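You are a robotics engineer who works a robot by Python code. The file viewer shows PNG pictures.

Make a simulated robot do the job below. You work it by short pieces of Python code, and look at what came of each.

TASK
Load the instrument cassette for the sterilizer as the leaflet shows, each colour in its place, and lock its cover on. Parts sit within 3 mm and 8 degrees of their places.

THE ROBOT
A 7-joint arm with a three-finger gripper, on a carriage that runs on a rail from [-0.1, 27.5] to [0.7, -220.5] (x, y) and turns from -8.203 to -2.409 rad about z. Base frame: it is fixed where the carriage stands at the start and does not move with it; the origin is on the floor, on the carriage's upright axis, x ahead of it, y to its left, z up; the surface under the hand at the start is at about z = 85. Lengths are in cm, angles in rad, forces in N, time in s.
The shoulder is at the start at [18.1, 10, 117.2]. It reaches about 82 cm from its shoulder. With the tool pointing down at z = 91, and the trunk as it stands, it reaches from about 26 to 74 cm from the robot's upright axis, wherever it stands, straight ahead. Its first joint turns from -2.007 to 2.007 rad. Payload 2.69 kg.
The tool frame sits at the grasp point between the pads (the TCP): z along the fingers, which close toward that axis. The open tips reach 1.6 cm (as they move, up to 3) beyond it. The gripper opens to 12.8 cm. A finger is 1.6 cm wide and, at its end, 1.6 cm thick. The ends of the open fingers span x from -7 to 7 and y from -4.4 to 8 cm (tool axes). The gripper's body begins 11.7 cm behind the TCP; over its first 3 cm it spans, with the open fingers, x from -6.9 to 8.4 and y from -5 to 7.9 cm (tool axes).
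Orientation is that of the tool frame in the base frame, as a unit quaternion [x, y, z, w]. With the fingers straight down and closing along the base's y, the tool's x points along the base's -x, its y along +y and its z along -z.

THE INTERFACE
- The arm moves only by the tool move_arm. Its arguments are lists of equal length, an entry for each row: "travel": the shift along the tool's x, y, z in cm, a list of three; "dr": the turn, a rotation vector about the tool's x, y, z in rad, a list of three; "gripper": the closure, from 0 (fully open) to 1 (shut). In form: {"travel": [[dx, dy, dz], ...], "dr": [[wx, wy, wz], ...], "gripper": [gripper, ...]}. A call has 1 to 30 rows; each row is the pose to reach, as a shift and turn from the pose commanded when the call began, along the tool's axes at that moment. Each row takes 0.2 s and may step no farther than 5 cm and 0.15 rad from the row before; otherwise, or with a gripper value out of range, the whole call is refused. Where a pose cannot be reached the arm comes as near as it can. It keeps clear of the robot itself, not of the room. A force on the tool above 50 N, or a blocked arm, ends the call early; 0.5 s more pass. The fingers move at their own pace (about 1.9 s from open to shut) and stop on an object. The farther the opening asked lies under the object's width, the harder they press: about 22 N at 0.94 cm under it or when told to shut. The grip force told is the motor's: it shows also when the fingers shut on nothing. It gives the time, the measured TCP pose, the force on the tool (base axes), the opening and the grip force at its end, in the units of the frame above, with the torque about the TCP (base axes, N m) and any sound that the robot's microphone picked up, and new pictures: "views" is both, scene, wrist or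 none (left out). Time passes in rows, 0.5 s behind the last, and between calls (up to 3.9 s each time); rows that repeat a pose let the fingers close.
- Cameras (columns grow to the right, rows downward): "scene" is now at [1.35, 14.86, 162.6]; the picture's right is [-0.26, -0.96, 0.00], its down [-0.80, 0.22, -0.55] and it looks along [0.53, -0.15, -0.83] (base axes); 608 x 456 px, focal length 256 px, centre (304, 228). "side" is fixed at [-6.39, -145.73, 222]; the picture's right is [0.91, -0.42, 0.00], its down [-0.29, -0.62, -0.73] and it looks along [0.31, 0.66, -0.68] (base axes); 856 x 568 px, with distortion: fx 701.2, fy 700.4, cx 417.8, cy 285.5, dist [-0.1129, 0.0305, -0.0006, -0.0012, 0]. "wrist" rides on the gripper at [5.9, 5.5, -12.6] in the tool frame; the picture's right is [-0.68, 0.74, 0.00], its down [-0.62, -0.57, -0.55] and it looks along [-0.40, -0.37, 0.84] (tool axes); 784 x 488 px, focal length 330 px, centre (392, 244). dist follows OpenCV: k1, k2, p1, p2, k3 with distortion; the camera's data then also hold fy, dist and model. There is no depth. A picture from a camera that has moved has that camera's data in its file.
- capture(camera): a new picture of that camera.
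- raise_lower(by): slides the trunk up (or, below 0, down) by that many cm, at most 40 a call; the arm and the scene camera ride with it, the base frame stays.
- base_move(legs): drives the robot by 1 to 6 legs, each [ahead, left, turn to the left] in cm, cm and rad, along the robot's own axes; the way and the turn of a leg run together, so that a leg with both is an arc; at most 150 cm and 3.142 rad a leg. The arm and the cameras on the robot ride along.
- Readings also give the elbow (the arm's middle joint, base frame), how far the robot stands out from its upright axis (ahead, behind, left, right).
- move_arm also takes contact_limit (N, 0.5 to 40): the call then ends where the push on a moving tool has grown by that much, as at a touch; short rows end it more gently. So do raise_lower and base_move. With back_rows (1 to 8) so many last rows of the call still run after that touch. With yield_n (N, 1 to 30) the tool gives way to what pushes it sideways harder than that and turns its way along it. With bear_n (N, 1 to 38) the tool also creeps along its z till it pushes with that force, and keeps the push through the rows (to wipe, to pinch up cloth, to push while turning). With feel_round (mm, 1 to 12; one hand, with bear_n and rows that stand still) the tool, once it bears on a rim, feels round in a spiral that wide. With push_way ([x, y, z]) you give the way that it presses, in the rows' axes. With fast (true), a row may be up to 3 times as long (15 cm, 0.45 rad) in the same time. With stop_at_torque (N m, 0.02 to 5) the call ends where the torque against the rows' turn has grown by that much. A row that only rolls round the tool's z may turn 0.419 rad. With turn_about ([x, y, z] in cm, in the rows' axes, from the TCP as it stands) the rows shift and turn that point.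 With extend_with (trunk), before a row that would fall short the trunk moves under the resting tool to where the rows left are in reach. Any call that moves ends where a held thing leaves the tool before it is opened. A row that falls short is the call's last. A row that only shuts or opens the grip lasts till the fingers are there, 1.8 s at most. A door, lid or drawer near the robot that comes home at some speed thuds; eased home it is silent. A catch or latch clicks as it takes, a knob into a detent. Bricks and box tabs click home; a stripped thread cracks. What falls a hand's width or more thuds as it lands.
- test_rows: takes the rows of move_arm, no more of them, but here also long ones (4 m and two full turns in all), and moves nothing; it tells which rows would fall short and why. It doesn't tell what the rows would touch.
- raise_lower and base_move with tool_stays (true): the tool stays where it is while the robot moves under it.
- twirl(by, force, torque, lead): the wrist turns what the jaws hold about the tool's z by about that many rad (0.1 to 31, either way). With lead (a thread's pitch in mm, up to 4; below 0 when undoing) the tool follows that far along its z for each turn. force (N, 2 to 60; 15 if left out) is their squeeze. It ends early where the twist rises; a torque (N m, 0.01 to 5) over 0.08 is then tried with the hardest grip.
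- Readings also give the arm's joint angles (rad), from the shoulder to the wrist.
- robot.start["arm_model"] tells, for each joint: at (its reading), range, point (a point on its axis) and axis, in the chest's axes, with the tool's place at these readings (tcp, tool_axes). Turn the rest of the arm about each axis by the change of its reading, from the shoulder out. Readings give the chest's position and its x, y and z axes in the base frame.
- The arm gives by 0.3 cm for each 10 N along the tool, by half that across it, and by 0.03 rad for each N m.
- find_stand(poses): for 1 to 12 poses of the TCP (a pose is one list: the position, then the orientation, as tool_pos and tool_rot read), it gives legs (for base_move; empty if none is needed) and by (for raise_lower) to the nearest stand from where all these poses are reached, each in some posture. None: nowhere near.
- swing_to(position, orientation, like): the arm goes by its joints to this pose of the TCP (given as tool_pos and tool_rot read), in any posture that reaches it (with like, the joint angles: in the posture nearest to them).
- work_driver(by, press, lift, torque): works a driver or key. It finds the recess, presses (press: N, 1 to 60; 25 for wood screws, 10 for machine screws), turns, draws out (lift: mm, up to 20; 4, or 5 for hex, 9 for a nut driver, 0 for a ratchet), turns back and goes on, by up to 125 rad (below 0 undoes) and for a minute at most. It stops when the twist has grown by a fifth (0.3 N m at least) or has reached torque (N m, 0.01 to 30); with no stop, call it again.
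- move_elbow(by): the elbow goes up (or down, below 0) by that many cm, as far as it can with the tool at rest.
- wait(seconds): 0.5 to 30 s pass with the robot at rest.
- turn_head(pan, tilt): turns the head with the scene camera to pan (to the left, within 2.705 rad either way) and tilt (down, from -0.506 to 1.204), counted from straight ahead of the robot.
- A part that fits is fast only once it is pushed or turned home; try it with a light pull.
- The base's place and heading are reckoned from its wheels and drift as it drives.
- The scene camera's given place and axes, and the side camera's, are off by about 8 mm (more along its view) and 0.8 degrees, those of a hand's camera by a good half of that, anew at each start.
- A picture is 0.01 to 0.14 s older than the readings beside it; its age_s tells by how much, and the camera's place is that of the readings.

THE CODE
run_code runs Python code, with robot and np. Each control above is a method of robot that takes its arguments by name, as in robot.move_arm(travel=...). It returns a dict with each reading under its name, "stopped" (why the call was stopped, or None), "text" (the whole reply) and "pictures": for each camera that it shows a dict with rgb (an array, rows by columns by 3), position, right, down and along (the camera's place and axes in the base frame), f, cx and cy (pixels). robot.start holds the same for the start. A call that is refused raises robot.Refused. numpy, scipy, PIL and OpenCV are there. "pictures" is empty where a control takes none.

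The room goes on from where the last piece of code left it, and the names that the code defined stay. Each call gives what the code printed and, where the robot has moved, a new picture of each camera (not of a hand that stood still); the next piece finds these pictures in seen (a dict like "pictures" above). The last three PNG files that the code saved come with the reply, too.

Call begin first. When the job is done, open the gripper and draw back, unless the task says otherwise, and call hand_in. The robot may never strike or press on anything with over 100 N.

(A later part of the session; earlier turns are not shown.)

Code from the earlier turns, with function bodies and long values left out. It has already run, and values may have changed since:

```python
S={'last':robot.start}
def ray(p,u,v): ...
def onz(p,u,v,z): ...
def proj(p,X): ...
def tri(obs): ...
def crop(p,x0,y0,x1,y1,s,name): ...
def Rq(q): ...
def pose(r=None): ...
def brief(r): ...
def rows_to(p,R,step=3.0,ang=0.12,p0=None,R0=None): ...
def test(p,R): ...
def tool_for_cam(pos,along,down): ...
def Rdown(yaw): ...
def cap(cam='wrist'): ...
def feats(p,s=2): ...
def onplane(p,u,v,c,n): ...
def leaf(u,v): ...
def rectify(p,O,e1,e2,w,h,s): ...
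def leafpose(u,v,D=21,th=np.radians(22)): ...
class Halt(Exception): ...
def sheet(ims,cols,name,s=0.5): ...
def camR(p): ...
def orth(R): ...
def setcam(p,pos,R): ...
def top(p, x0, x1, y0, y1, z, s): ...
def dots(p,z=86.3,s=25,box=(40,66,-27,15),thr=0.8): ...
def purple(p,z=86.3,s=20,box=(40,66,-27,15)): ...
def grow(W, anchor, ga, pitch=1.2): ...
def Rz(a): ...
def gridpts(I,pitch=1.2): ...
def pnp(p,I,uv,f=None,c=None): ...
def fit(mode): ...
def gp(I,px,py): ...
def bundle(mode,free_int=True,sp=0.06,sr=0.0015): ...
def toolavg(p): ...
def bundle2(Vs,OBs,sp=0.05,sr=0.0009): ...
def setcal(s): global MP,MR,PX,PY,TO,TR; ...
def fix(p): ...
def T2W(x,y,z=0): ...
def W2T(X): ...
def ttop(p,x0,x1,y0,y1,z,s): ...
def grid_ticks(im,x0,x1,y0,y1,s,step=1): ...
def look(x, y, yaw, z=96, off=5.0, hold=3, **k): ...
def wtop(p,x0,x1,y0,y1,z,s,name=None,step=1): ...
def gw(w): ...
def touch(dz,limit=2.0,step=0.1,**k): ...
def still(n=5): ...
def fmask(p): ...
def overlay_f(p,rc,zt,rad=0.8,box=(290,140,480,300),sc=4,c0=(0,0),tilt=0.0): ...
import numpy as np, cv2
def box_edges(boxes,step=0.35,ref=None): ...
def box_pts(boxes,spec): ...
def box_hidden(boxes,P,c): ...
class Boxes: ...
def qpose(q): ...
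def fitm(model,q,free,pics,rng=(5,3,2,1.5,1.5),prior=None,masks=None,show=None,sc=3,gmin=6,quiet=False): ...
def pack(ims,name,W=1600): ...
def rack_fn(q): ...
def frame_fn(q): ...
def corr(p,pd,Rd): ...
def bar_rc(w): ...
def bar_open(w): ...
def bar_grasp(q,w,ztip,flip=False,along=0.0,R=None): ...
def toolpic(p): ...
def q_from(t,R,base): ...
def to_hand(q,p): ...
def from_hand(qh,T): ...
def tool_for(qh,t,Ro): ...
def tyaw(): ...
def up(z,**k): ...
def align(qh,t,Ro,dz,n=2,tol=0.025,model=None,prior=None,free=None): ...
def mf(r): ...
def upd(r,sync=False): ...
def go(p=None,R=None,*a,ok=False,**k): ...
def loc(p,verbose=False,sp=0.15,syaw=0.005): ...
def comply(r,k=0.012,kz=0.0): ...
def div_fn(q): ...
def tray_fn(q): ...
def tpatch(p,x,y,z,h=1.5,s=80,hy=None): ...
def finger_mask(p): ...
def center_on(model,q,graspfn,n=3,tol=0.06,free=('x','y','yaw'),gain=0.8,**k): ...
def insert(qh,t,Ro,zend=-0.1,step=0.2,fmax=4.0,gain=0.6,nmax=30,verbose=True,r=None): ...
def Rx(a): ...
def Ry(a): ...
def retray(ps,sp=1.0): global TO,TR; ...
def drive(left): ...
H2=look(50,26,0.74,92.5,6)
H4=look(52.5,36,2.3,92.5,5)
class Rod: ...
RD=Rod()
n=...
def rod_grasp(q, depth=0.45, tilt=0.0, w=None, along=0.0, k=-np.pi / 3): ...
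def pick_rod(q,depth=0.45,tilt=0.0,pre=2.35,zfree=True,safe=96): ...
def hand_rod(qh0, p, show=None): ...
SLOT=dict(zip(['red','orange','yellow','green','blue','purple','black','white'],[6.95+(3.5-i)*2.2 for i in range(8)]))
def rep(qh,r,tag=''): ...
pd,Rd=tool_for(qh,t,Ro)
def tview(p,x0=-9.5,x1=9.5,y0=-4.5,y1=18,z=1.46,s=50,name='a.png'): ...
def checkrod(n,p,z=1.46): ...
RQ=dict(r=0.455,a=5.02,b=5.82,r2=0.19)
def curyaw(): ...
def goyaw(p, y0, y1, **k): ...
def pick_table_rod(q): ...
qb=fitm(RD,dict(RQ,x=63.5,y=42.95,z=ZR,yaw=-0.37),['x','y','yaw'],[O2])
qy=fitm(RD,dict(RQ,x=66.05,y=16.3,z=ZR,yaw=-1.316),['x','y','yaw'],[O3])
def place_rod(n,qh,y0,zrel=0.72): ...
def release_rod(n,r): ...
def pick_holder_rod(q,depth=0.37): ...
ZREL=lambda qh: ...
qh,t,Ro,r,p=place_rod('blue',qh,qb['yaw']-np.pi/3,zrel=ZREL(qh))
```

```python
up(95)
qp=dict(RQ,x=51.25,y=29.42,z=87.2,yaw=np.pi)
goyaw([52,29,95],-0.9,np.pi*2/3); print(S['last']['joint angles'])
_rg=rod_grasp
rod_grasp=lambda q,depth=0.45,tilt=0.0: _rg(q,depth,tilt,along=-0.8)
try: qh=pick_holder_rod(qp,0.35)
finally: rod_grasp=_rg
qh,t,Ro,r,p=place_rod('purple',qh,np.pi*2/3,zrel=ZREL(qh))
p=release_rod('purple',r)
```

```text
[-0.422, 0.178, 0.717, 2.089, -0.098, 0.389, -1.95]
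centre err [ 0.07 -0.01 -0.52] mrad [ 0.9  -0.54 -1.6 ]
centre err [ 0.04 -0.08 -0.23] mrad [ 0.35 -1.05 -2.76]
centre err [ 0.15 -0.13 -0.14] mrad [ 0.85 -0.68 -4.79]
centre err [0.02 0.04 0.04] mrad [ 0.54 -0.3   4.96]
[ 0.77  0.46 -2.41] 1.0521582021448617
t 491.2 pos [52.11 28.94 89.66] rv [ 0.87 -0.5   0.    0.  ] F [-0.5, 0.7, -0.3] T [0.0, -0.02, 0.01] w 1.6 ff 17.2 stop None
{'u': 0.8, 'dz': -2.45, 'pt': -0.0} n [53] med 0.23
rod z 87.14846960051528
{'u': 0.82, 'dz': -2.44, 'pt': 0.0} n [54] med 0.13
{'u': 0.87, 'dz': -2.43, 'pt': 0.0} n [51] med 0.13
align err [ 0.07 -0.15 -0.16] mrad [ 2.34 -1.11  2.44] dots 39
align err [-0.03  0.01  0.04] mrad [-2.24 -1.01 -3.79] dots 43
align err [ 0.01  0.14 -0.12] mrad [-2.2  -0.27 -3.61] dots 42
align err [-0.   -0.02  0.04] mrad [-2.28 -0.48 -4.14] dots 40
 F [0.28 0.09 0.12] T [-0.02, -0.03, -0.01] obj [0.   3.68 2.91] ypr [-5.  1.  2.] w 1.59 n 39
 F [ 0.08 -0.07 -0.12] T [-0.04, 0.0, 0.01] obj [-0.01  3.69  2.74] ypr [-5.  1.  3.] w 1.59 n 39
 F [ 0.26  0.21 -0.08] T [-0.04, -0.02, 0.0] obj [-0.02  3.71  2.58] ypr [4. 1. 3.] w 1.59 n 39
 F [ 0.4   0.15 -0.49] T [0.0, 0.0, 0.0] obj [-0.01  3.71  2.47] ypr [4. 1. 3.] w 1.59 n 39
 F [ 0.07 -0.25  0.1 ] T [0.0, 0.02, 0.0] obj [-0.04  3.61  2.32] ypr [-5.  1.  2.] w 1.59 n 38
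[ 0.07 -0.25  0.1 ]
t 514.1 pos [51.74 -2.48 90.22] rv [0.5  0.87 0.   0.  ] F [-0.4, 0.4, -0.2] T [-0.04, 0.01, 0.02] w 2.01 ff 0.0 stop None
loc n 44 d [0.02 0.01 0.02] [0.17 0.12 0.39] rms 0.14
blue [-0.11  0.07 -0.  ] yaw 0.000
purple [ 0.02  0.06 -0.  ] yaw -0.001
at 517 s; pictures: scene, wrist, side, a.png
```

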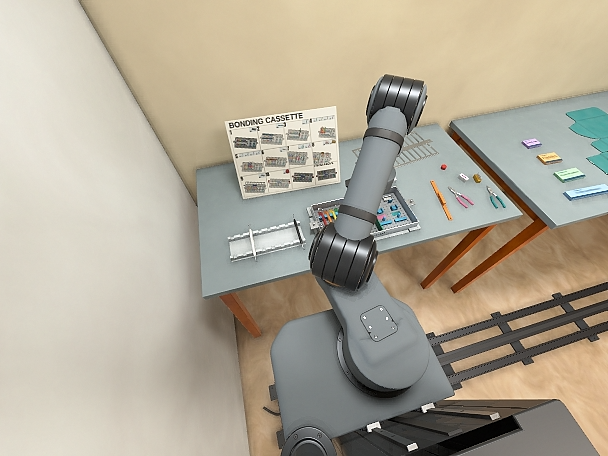

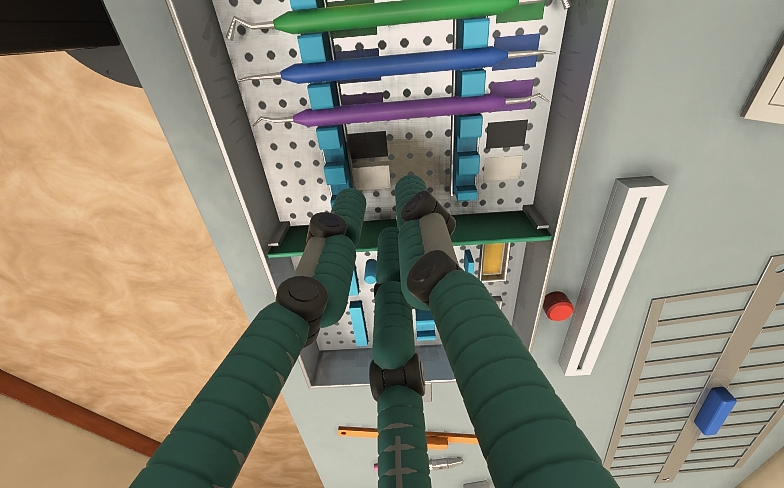

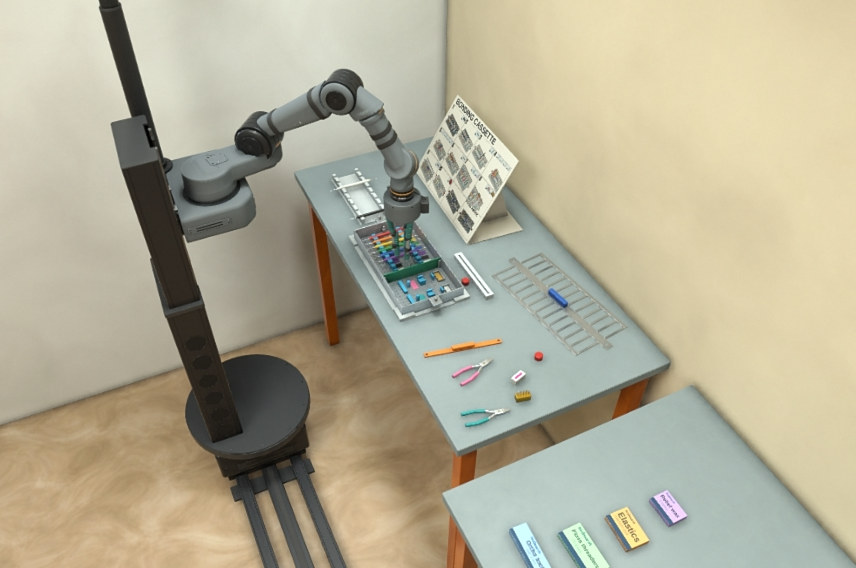

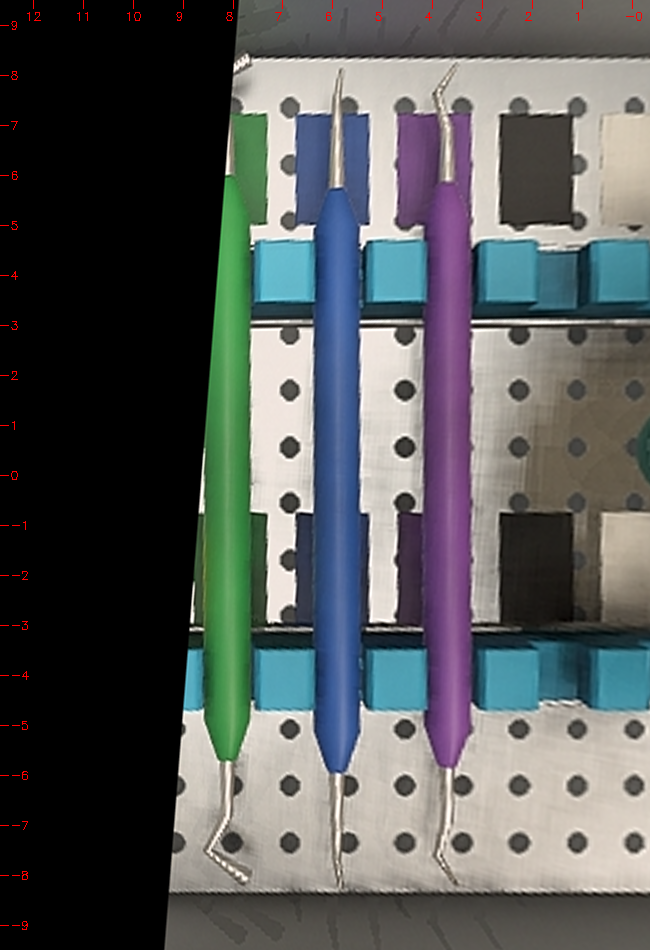

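```python
up(95); go([52.7,19.7,95],Rdown(-np.pi/3),quiet=True)
qh=pick_holder_rod(dict(RQ,x=52.7,y=19.3,z=87.18,yaw=0.004),0.35)
qh,t,Ro,r,p=place_rod('black',qh,-np.pi/3,zrel=ZREL(qh))
p=release_rod('black',r)
```

```text
centre err [ 0.1  -0.25 -0.31] mrad [0.54 1.16 2.38]
centre err [ 0.05  0.04 -0.18] mrad [-0.13  3.26  0.58]
centre err [ 0.09 -0.   -0.34] mrad [1.77 0.78 2.2 ]
centre err [-0.01  0.06 -0.02] mrad [-0.16  2.92  1.6 ]
[ 0.29 -0.19 -2.47] 1.0487992492330638
t 526.7 pos [52.66 19.56 89.65] rv [0.5  0.87 0.   0.  ] F [0.1, -0.3, 0.0] T [-0.01, -0.01, -0.01] w 1.58 ff 17.6 stop None
{'u': 0.0, 'dz': -2.44, 'pt': 0.0} n [52] med 0.16
rod z 87.20370824632754
{'u': 0.0, 'dz': -2.44, 'pt': 0.0} n [53] med 0.10
{'u': 0.0, 'dz': -2.44, 'pt': 0.0} n [53] med 0.13
align err [ 0.08 -0.09 -0.08] mrad [0.71 0.69 0.71] dots 39
align err [0.   0.08 0.03] mrad [0.12 0.06 0.9 ] dots 37
align err [ 0.01 -0.01 -0.16] mrad [-0.11 -0.05  0.66] dots 36
align err [0.   0.01 0.06] mrad [0.29 0.15 0.76] dots 39
 F [ 0.02 -0.3  -0.23] T [-0.02, -0.02, 0.06] obj [0.   1.45 2.9 ] ypr [-1.  0.  0.] w 1.58 n 41
 F [ 0.29  0.1  -0.3 ] T [0.01, -0.02, -0.02] obj [-0.    1.45  2.79] ypr [-1. -0. -0.] w 1.58 n 40
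 F [ 0.02 -0.09 -0.12] T [0.0, -0.03, 0.02] obj [-0.    1.45  2.69] ypr [-1. -0. -0.] w 1.58 n 40
 F [ 0.04 -0.15 -0.21] T [0.0, 0.02, 0.01] obj [-0.02  1.46  2.52] ypr [-1.  0.  0.] w 1.58 n 40
 F [-0.19 -0.09 -0.18] T [0.0, -0.02, 0.02] obj [-0.03  1.47  2.35] ypr [-1.  0.  0.] w 1.58 n 39
[-0.19 -0.09 -0.18]
t 543.7 pos [52.65 -4.46 90.31] rv [0.5  0.87 0.   0.  ] F [-0.2, 0.5, 0.3] T [0.03, -0.01, -0.01] w 2.0 ff 0.1 stop None
loc n 40 d [ 0.02  0.03 -0.06] [ 0.02 -0.18  0.  ] rms 0.14
purple [ 0.    0.07 -0.  ] yaw -0.001
black [-0.06  0.05 -0.  ] yaw -0.005
at 546 s; pictures: scene, wrist, side, a.png
```

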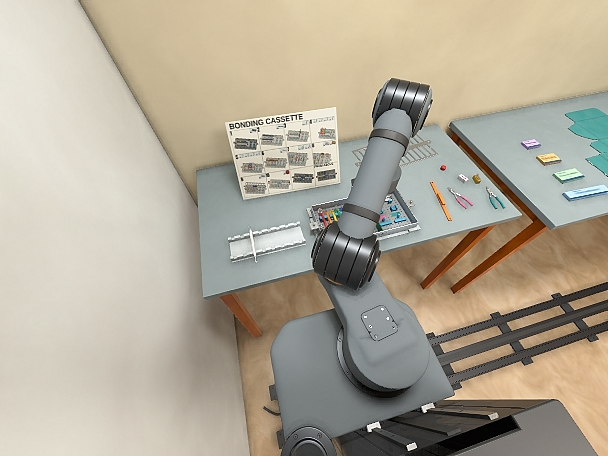

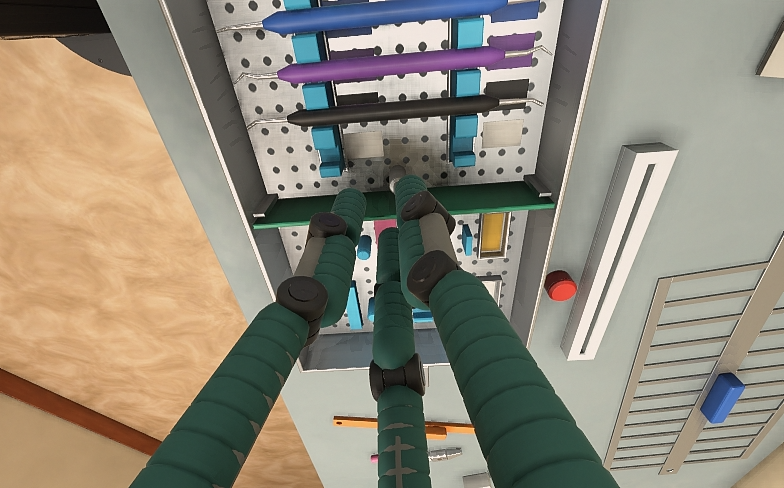

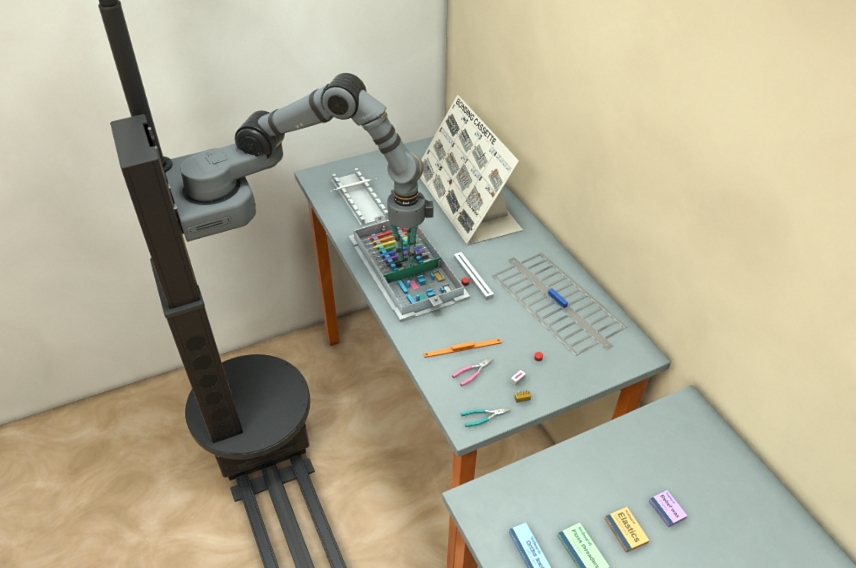

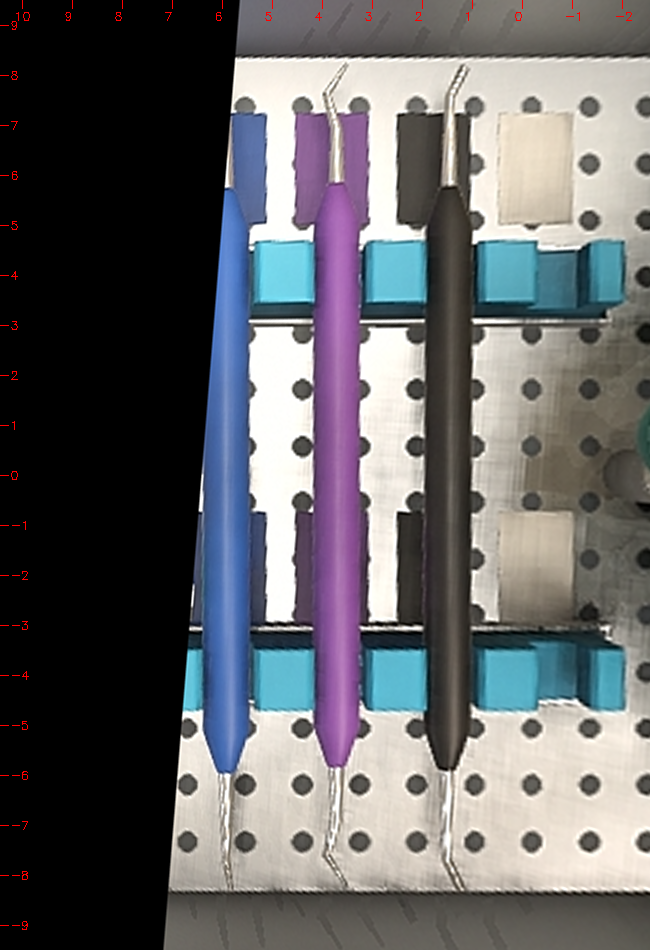

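```python
up(95); go([52.7,36,95],Rdown(0),quiet=True)
rod_grasp=lambda q,depth=0.45,tilt=0.0: _rg(q,depth,tilt,k=np.pi)
try: qh=pick_holder_rod(dict(RQ,x=52.68,y=36.45,z=87.18,yaw=0.004+np.pi),0.35)
finally: rod_grasp=_rg
up(95,step=1.5)
n='white'; t=T2W(0,SLOT[n]+0.02,1.46); Ro=Rz(tyaw()+np.pi); pd,Rd=tool_for(qh,t,Ro); print(pd,Rd.round(2))
go(np.r_[pd[:2],95],Rd,step=2.5,quiet=True)
go(pd+[0,0,3.2],Rd,step=1.0,hold=2,quiet=True)
p=loc(cap()); qh=hand_rod(qh,p,'a.png')
p,qh=align(qh,t,Ro,3.0,n=1)
go(S['cp']+[0,0,-1.3],step=0.3,contact_limit=3,hold=2,quiet=True)
p,qh=align(qh,t,Ro,1.6,n=1)
r,p=insert(qh,t,Ro,zend=ZREL(qh)+0.06,step=0.13,fmax=1.5)
```

```text
centre err [ 0.19  0.1  -0.45] mrad [  3.05  -0.81 -41.48]
centre err [ 0.21 -0.37 -0.05] mrad [  3.51  -1.19 -56.98]
STOP: stopped in row 6: the force on the tool changed by as much as was asked; the commanded pose now lies on the row's line, as far along as the tool got
t 554.8 pos [52.67 36.16 90.45] rv [ 0.02  1.   -0.    0.  ] F [0.8, -0.4, -0.3] T [0.01, 0.04, -0.04] w 2.31 ff 0.0 stop stopped in row 6: the force on the tool changed by as much as was asked; the commanded pose now lies on the row's line, as far along as the tool got
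Traceback (most recent call last):
  File "code61", line 4, in <module>
    try: qh=pick_holder_rod(dict(RQ,x=52.68,y=36.45,z=87.18,yaw=0.004+np.pi),0.35)
            ~~~~~~~~~~~~~~~^^^^^^^^^^^^^^^^^^^^^^^^^^^^^^^^^^^^^^^^^^^^^^^^^^^^^^^
  File "code57", line 3, in pick_holder_rod
    p,q=pick_rod(q,depth); qh0=to_hand(q,p); print(qpose(qh0)[0],qh0['yaw'])
        ~~~~~~~~^^^^^^^^^
  File "code49", line 13, in pick_rod
    go(S['cp']+Rg[:,2]*1.6,step=0.3,contact_limit=3,hold=2,quiet=True)
    ~~^^^^^^^^^^^^^^^^^^^^^^^^^^^^^^^^^^^^^^^^^^^^^^^^^^^^^^^^^^^^^^^^
  File "code32", line 18, in go
    if r['stopped'] and not ok: brief(r); raise Halt(r['stopped'])
                                          ^^^^^^^^^^^^^^^^^^^^^^^^
Halt: stopped in row 6: the force on the tool changed by as much as was asked; the commanded pose now lies on the row's line, as far along as the tool got
at 555 s; pictures: scene, wrist, side
```

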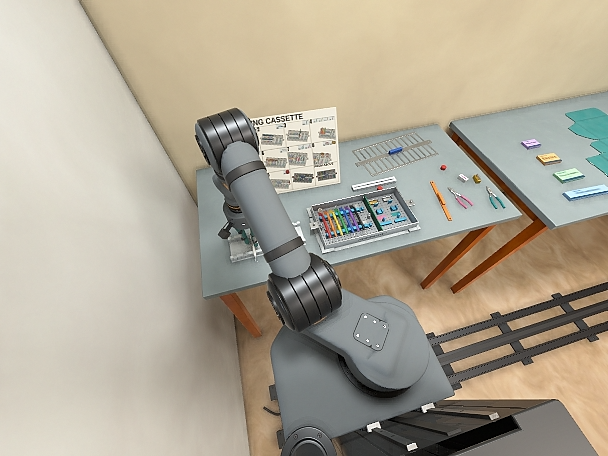

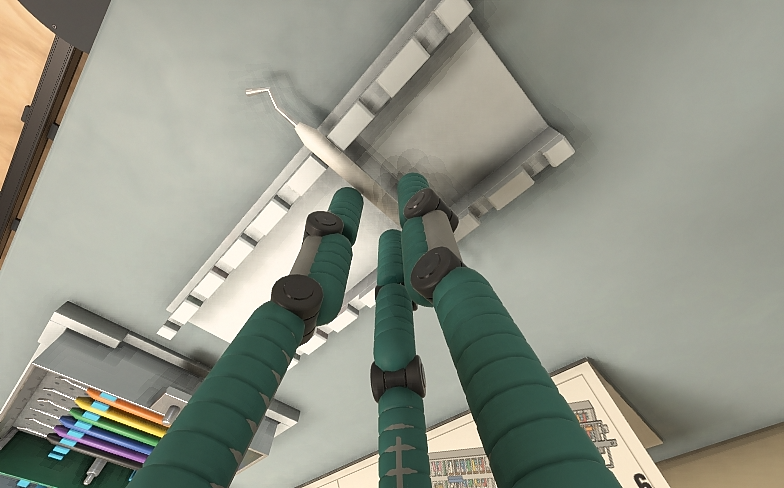

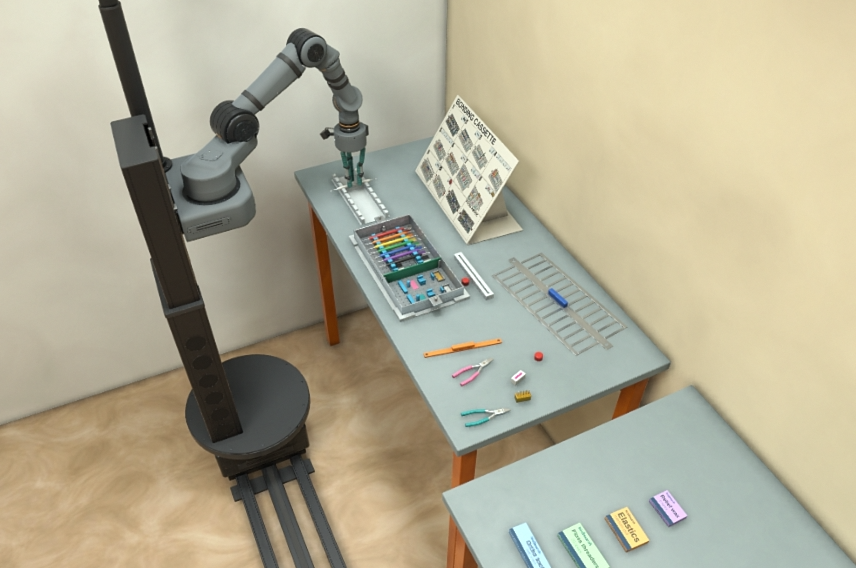

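```python
up(92.5,step=0.7)
pw=look(52.7,36.4,-0.83,92.5,4.5)
qw=fitm(RD,dict(RQ,x=52.68,y=36.45,z=87.18,yaw=0.004+np.pi),['x','y','yaw'],[pw],rng=(3,2,1.5,1.5),show='a.png')
qw=fitm(RD,qw,['x','y','yaw'],[pw,H4,H2],rng=(3,2,1.5,1.5))
def settle(pd,Rd,n=2,tol=0.08):
    for i in range(n+1):
        p=fix(cap()); e=pd-p['T'][0]; print('pose err',e)
        if i==n or np.abs(e).max()<tol: return p
        go(S['cp']+0.7*e,step=0.3,hold=3,quiet=True)
pg,Rg=_rg(qw,0.35,k=np.pi)
go(pg+[0,0,2.5],Rg,g=gw(2.7),hold=3,quiet=True)
go(pg+[0,0,1.2],step=0.4,hold=3,quiet=True); settle(pg+[0,0,1.2],Rg)
go(S['cp']+[0,0,-1.2],step=0.3,contact_limit=3,hold=2,quiet=True); p=settle(pg,Rg)
qh0=to_hand(qw,p); print(qpose(qh0)[0],qh0['yaw'])
```

```text
{'x': 52.61, 'y': 36.3, 'yaw': 3.1478} n [92] med 0.37
{'x': 52.67, 'y': 36.43, 'yaw': 3.1458} n [41, 92, 92] med 0.19
pose err [ 0.2  -0.12  0.03]
pose err [ 0.06 -0.03 -0.02]
pose err [-0.13  0.    0.09]
pose err [ 0.04 -0.08  0.1 ]
pose err [ 0.04  0.05 -0.06]
[ 0.04  0.47 -2.51] -3.1411700978900194
at 566 s; pictures: scene, wrist, side, a.png
```

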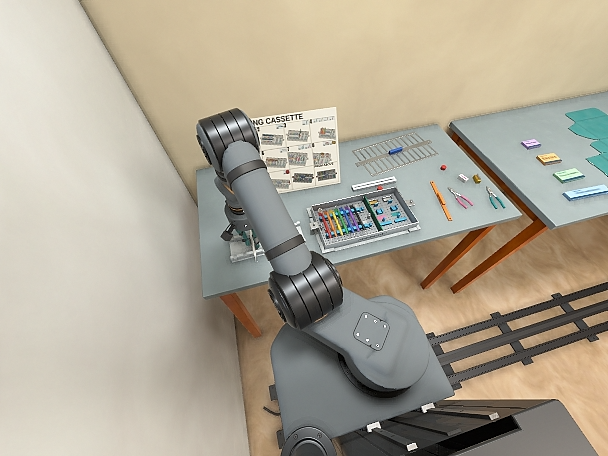

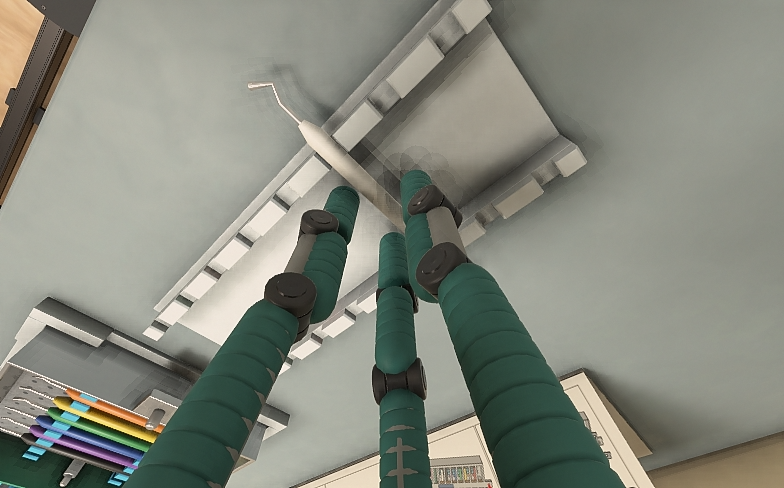

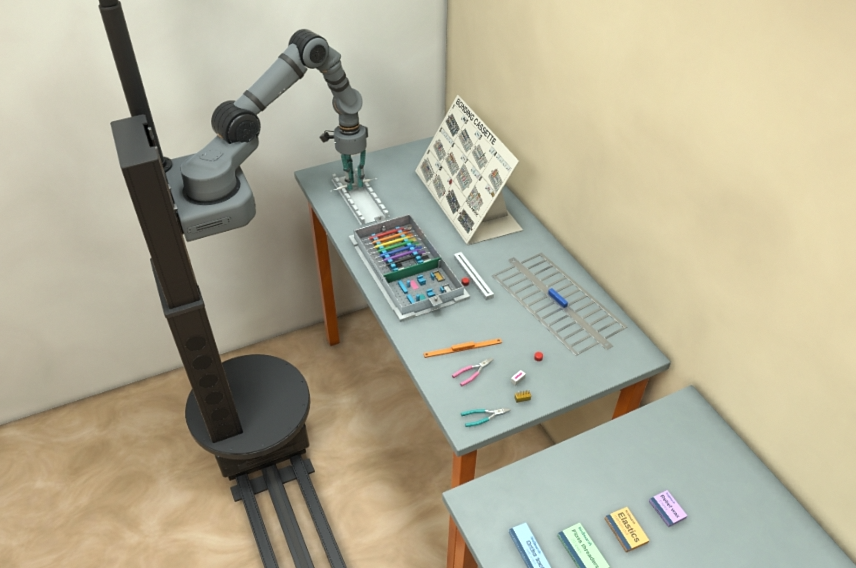

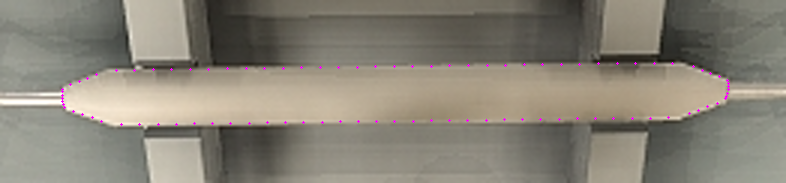

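```python
go(S['cp']+[0,0,-0.08],hold=2,quiet=True); p=fix(cap()); qh0=to_hand(qw,p); print(qpose(qh0)[0])
go(g=gw(1.95),hold=1,quiet=True); r=go(g=gw(0.9),hold=4)
assert 1.5<r['gripper_width']<1.85
go(S['cp']+[0,0,2.0],step=0.3,hold=2,contact_limit=5,quiet=True)
up(95,step=1.5); go([64,26,95],step=2.5,hold=3,quiet=True)
p=fix(cap()); qh=hand_rod(dict(qh0,yaw=np.pi),p,'a.png'); print(qpose(qh)[0],qh['pitch'])
```

```text
[ 0.1   0.56 -2.48]
t 568.7 pos [52.58 35.86 89.72] rv [-0.  1. -0.  0.] F [0.2, -0.2, 0.6] T [0.0, 0.01, 0.02] w 1.73 ff 17.5 stop None
{'u': -0.05, 'dz': -2.38, 'pt': -0.01} n [41] med 0.11
[ 0.05  0.4  -2.38] -0.00690883831337111
at 574 s; pictures: scene, wrist, side, a.png
```

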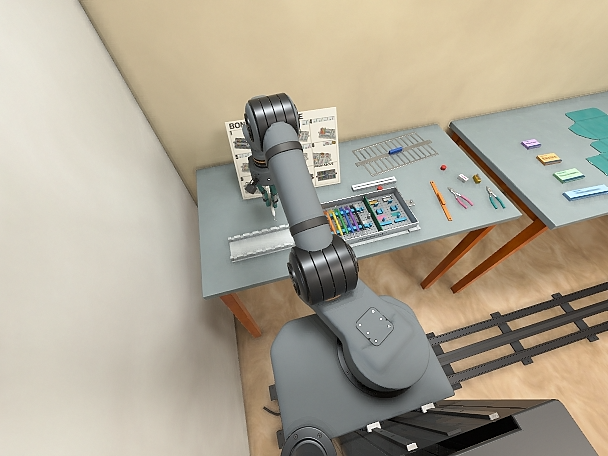

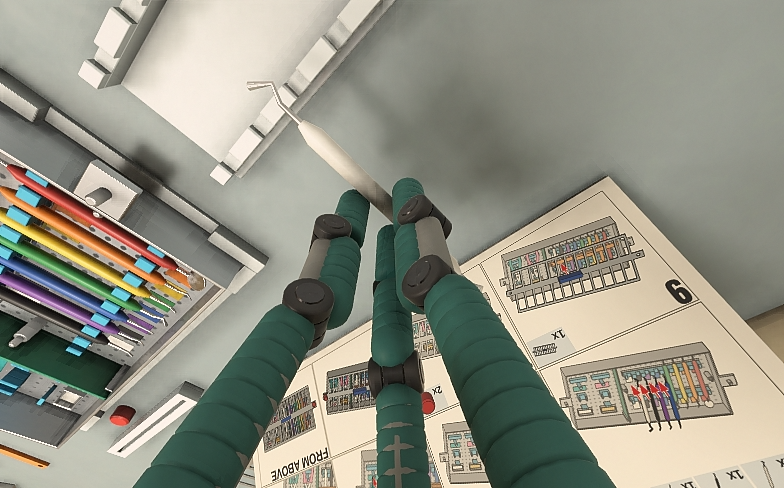

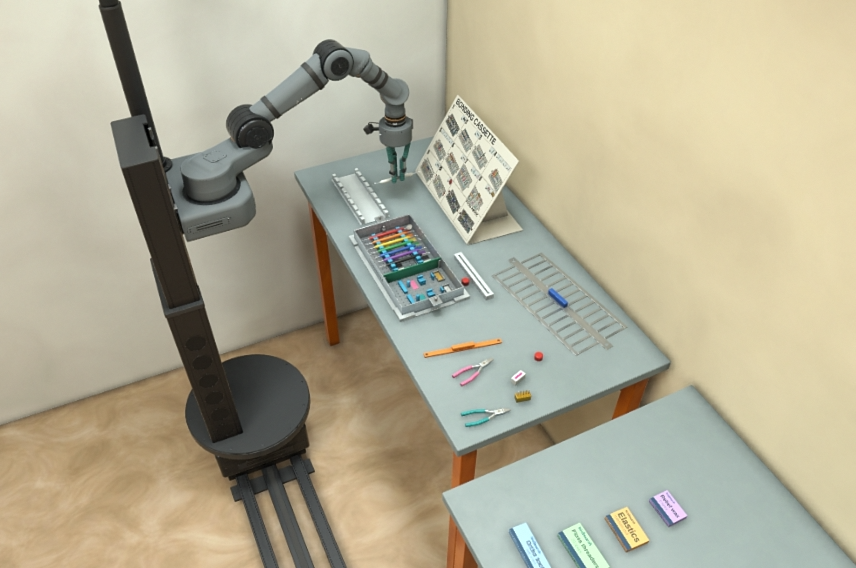

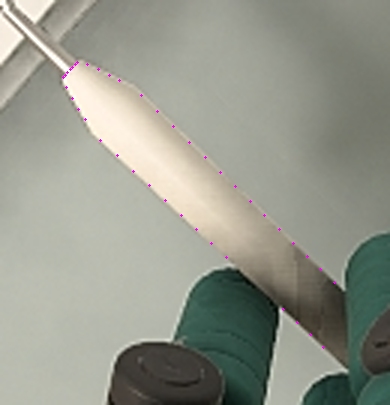

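```python
qh=dict(qh,pitch=0,z=-2.41)
n='white'; t=T2W(0,SLOT[n]+0.02,1.46); Ro=Rz(tyaw()+np.pi); pd,Rd=tool_for(qh,t,Ro)
go(np.r_[pd[:2],95],Rd,step=2.5,quiet=True)
go(pd+[0,0,3.2],Rd,step=1.0,hold=2,quiet=True)
p,qh=align(qh,t,Ro,3.0,n=1)
go(S['cp']+[0,0,-1.3],step=0.3,contact_limit=3,hold=2,quiet=True)
p,qh=align(qh,t,Ro,1.6,n=1)
r,p=insert(qh,t,Ro,zend=ZREL(qh)+0.04,step=0.13,fmax=1.5)
e=W2T(qpose(from_hand(qh,p['T']))[0]); print(e)
if e[2]<2.45 and abs(e[1]-SLOT[n])<0.1: p=release_rod('white',r)
```

```text
align err [ 0.09 -0.13 -0.05] mrad [ 1.23 -3.14 -1.53] dots 61
align err [-0.01  0.04 -0.05] mrad [-5.09  6.47 -1.74] dots 57
align err [ 0.01  0.04 -0.26] mrad [-4.41  7.26 -1.48] dots 53
align err [-0.05 -0.06  0.04] mrad [ 1.88 -3.38 -1.39] dots 55
 F [ 0.19  0.06 -0.15] T [0.01, 0.05, 0.0] obj [ 0.04 -0.68  2.91] ypr [ 1. -4.  2.] w 1.73 n 54
 F [-0.03 -0.1  -0.24] T [0.0, -0.02, 0.01] obj [-0.01 -0.81  2.74] ypr [ 1. -4.  2.] w 1.73 n 53
 F [-0.06  0.23 -0.18] T [0.0, 0.01, -0.04] obj [ 0.02 -0.72  2.64] ypr [ 2. -3.  2.] w 1.73 n 53
 F [ 0.29  0.29 -0.05] T [0.0, -0.01, -0.01] obj [ 0.02 -0.72  2.54] ypr [ 1. -3.  2.] w 1.73 n 51
 F [-0.03 -0.24 -0.15] T [0.01, 0.02, 0.0] obj [ 0.02 -0.72  2.34] ypr [ 2. -3.  2.] w 1.73 n 52
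[ 0.02 -0.72  2.34]
[-0.03 -0.24 -0.15]
t 588.9 pos [52.7  -7.48 90.23] rv [-0.  1. -0. -0.] F [0.5, -0.7, 0.3] T [0.01, -0.01, -0.03] w 2.01 ff 0.0 stop None
loc n 41 d [0.03 0.02 0.05] [-0.63 -0.45 -1.47] rms 0.15
black [-0.07  0.08 -0.  ] yaw 0.000
white [-0.02  0.03 -0.  ] yaw -0.008
at 593 s; pictures: scene, wrist, side, a.png
```

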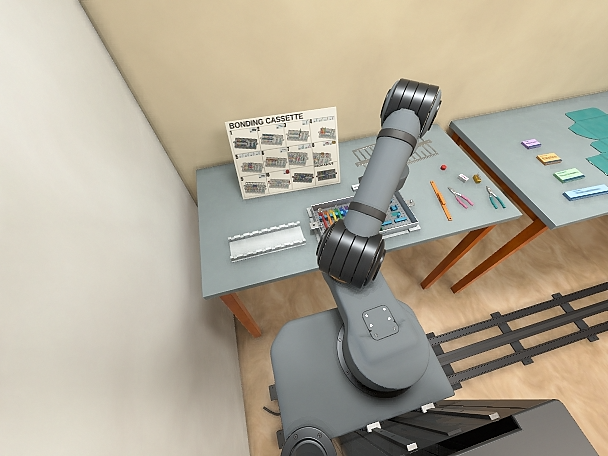

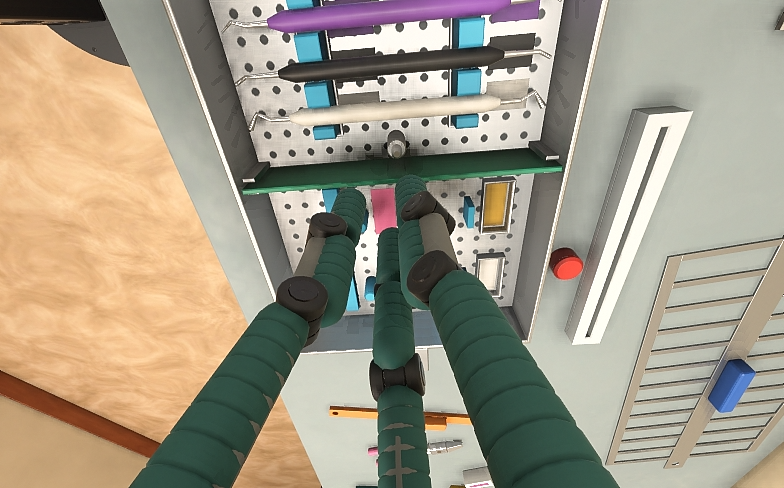

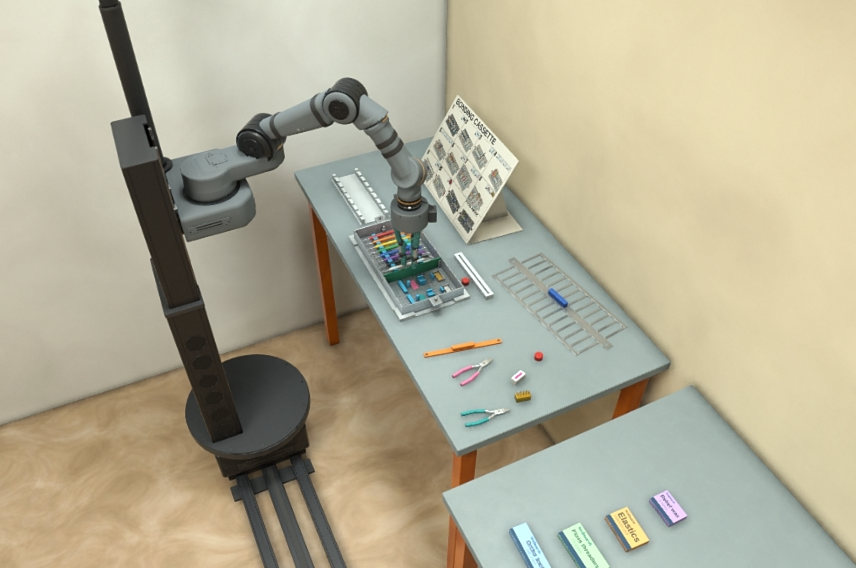

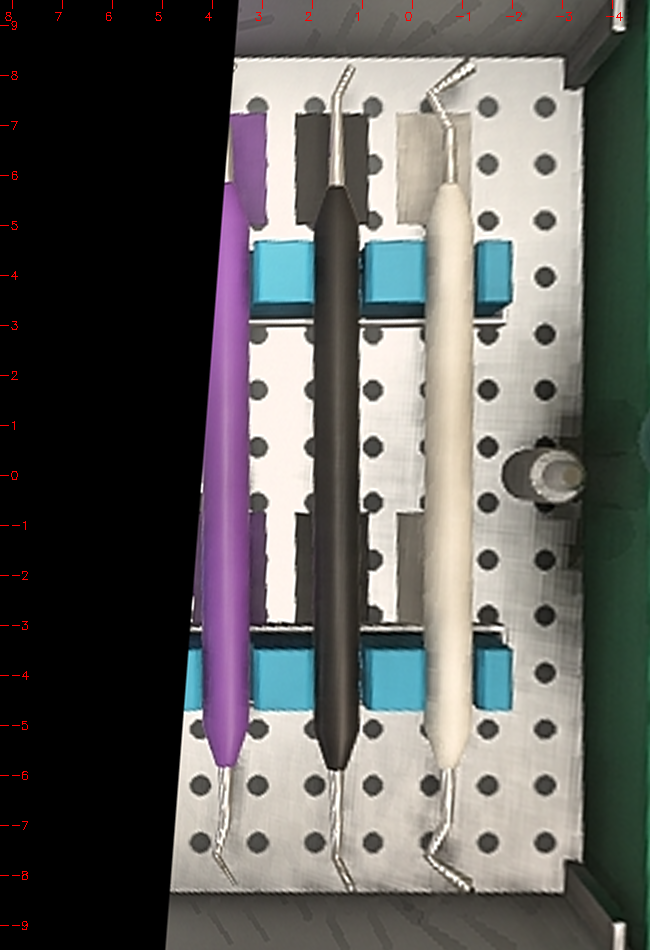

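```python
up(97); go([52.7,14,97],Rdown(-0.8),g=0,quiet=True)
drive(-27)
c=T2W(0,7)
ps=[look(c[0],c[1],-0.83,96,11)]
ps.append(look(c[0],c[1],0.74,96,11)); ps.append(look(c[0],c[1],2.2,96,11))
print([purple(fix(p)).round(2).tolist() for p in ps])
retray(ps)
RP=[loc(p,True) for p in ps]
def checkall(RP):
    for n in SLOT:
        c=T2W(0,SLOT[n],1.46); q=fitm(RD,dict(RQ,x=c[0],y=c[1],z=c[2],yaw=tyaw()),['x','y','z','yaw','pitch'],RP,rng=(3,2,1.5),quiet=True); print(n,W2T(qpose(q)[0])-[0,SLOT[n],0],'yaw %.3f pitch %.3f'%(q['yaw']-tyaw(),q['pitch']))
checkall(RP)
pack([tview(p,name=None,s=34) for p in RP],'a.png')
```

```text
t 598.0 pos [ 52.7  -13.08  96.96] rv [ 0.39  0.92  0.   -0.  ] F [0.5, -0.3, 0.5] T [0.04, -0.01, -0.01] w 12.8 ff 0.1 stop None
[-0.12, -12.19, -0.003]
[[[53.69, -2.85]], [[53.73, -2.76]], [[53.64, -2.59]]]
tray [[52.66, -6.39, 85.41], [52.65, -6.42, 85.43], [52.71, -6.35, 85.33]] [-0. -0.  0.]
tray [[52.66, -6.39, 85.41], [52.65, -6.41, 85.43], [52.71, -6.35, 85.33]] [-0. -0.  0.]
TO [52.67 -6.39 85.43] yaw 0.0033289317608119714
loc n 90 d [-0.    0.01  0.01] [-0.24 -0.29  0.26] rms 0.13
loc n 90 d [ 0.03  0.03 -0.  ] [-0.06  0.39  0.03] rms 0.17
loc n 52 d [-0.02 -0.03  0.1 ] [-0.01  0.54 -0.29] rms 0.16
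red [0.1  0.06 1.56] yaw 0.001 pitch -0.000
orange [0.14 0.06 1.58] yaw -0.000 pitch 0.001
yellow [-0.07  0.01  1.57] yaw -0.001 pitch 0.003
green [0.12 0.06 1.59] yaw -0.000 pitch 0.006
blue [-0.08  0.08  1.56] yaw -0.001 pitch 0.000
purple [0.04 0.08 1.57] yaw -0.001 pitch 0.000
black [-0.01  0.07  1.54] yaw -0.000 pitch 0.002
white [0.01 0.03 1.54] yaw -0.007 pitch 0.005
at 607 s; pictures: scene, wrist, side, a.png
```

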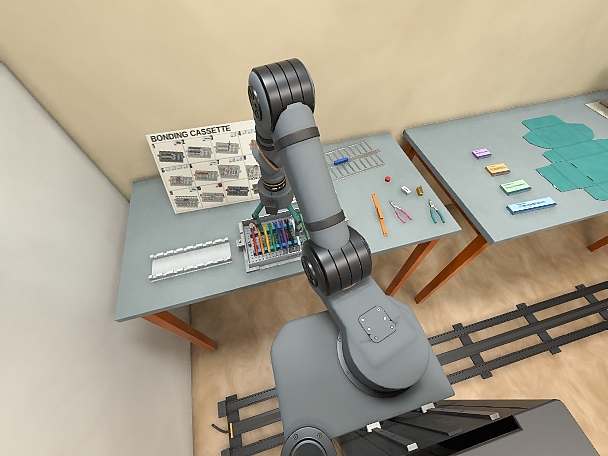

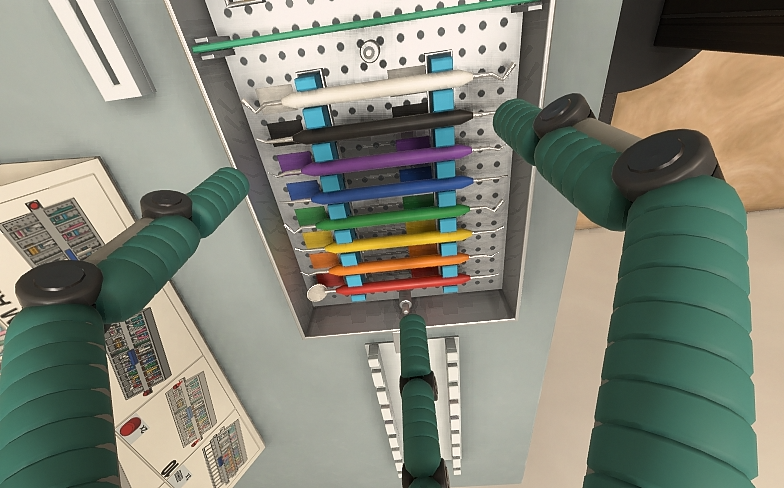

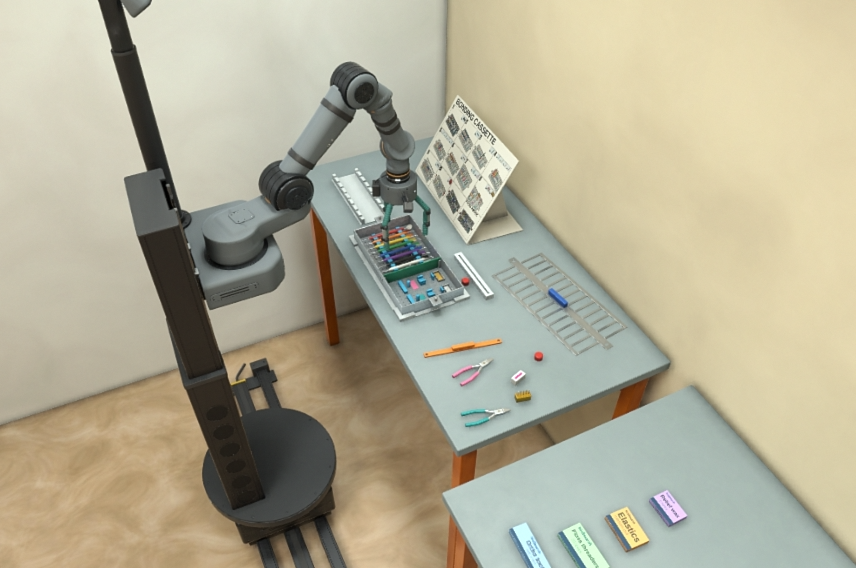

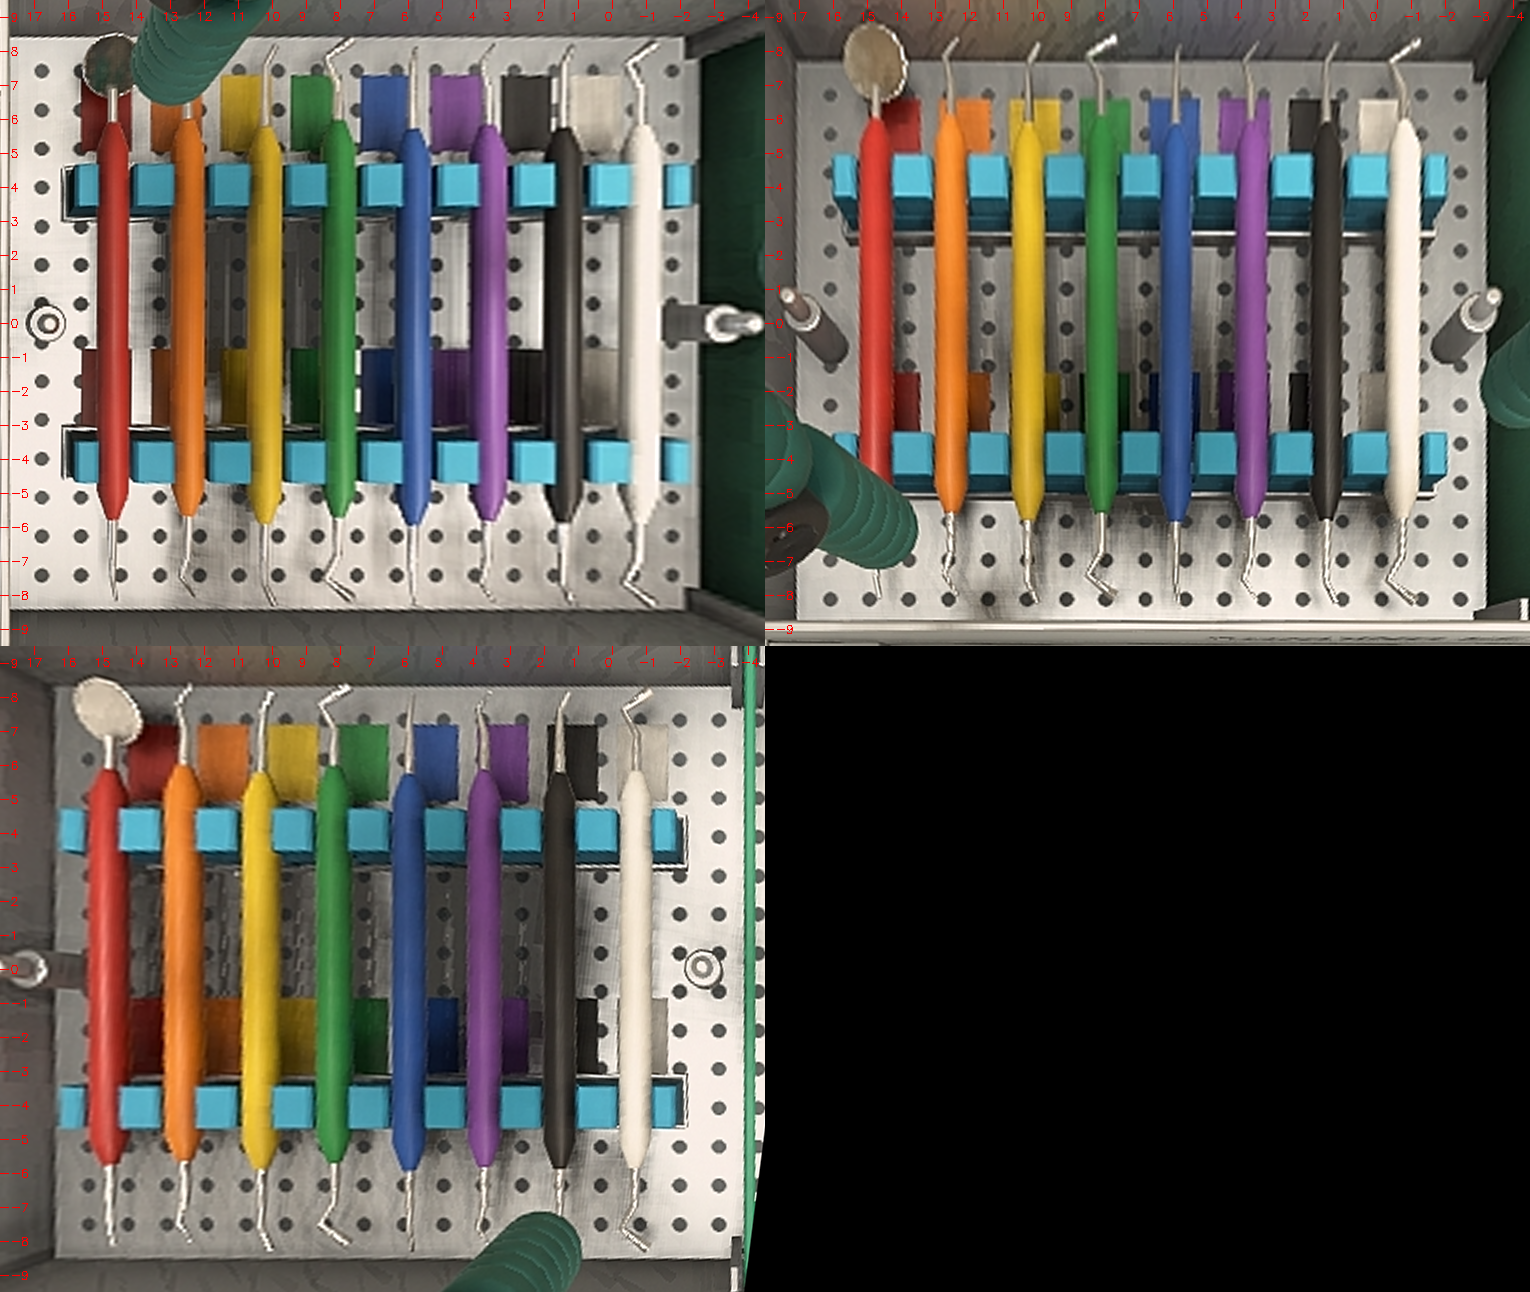

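```python
ims=[]
for p in RP:
    print(W2T(p['position']))
    ims.append(grid_ticks(ttop(p,5.5,8.8,-2,16,1.56,88),5.5,8.8,-2,16,88))
for p in (RP[0],RP[2]): ims.append(grid_ticks(ttop(p,-8.8,-5.5,-2,16,1.56,88),-8.8,-5.5,-2,16,88))
pack(ims,'a.png')
```

```text
[ 0.1  18.11 23.2 ]
[-11.16   7.12  23.18]
[-1.41 -3.76 23.22]
at 607 s; pictures: a.png
```

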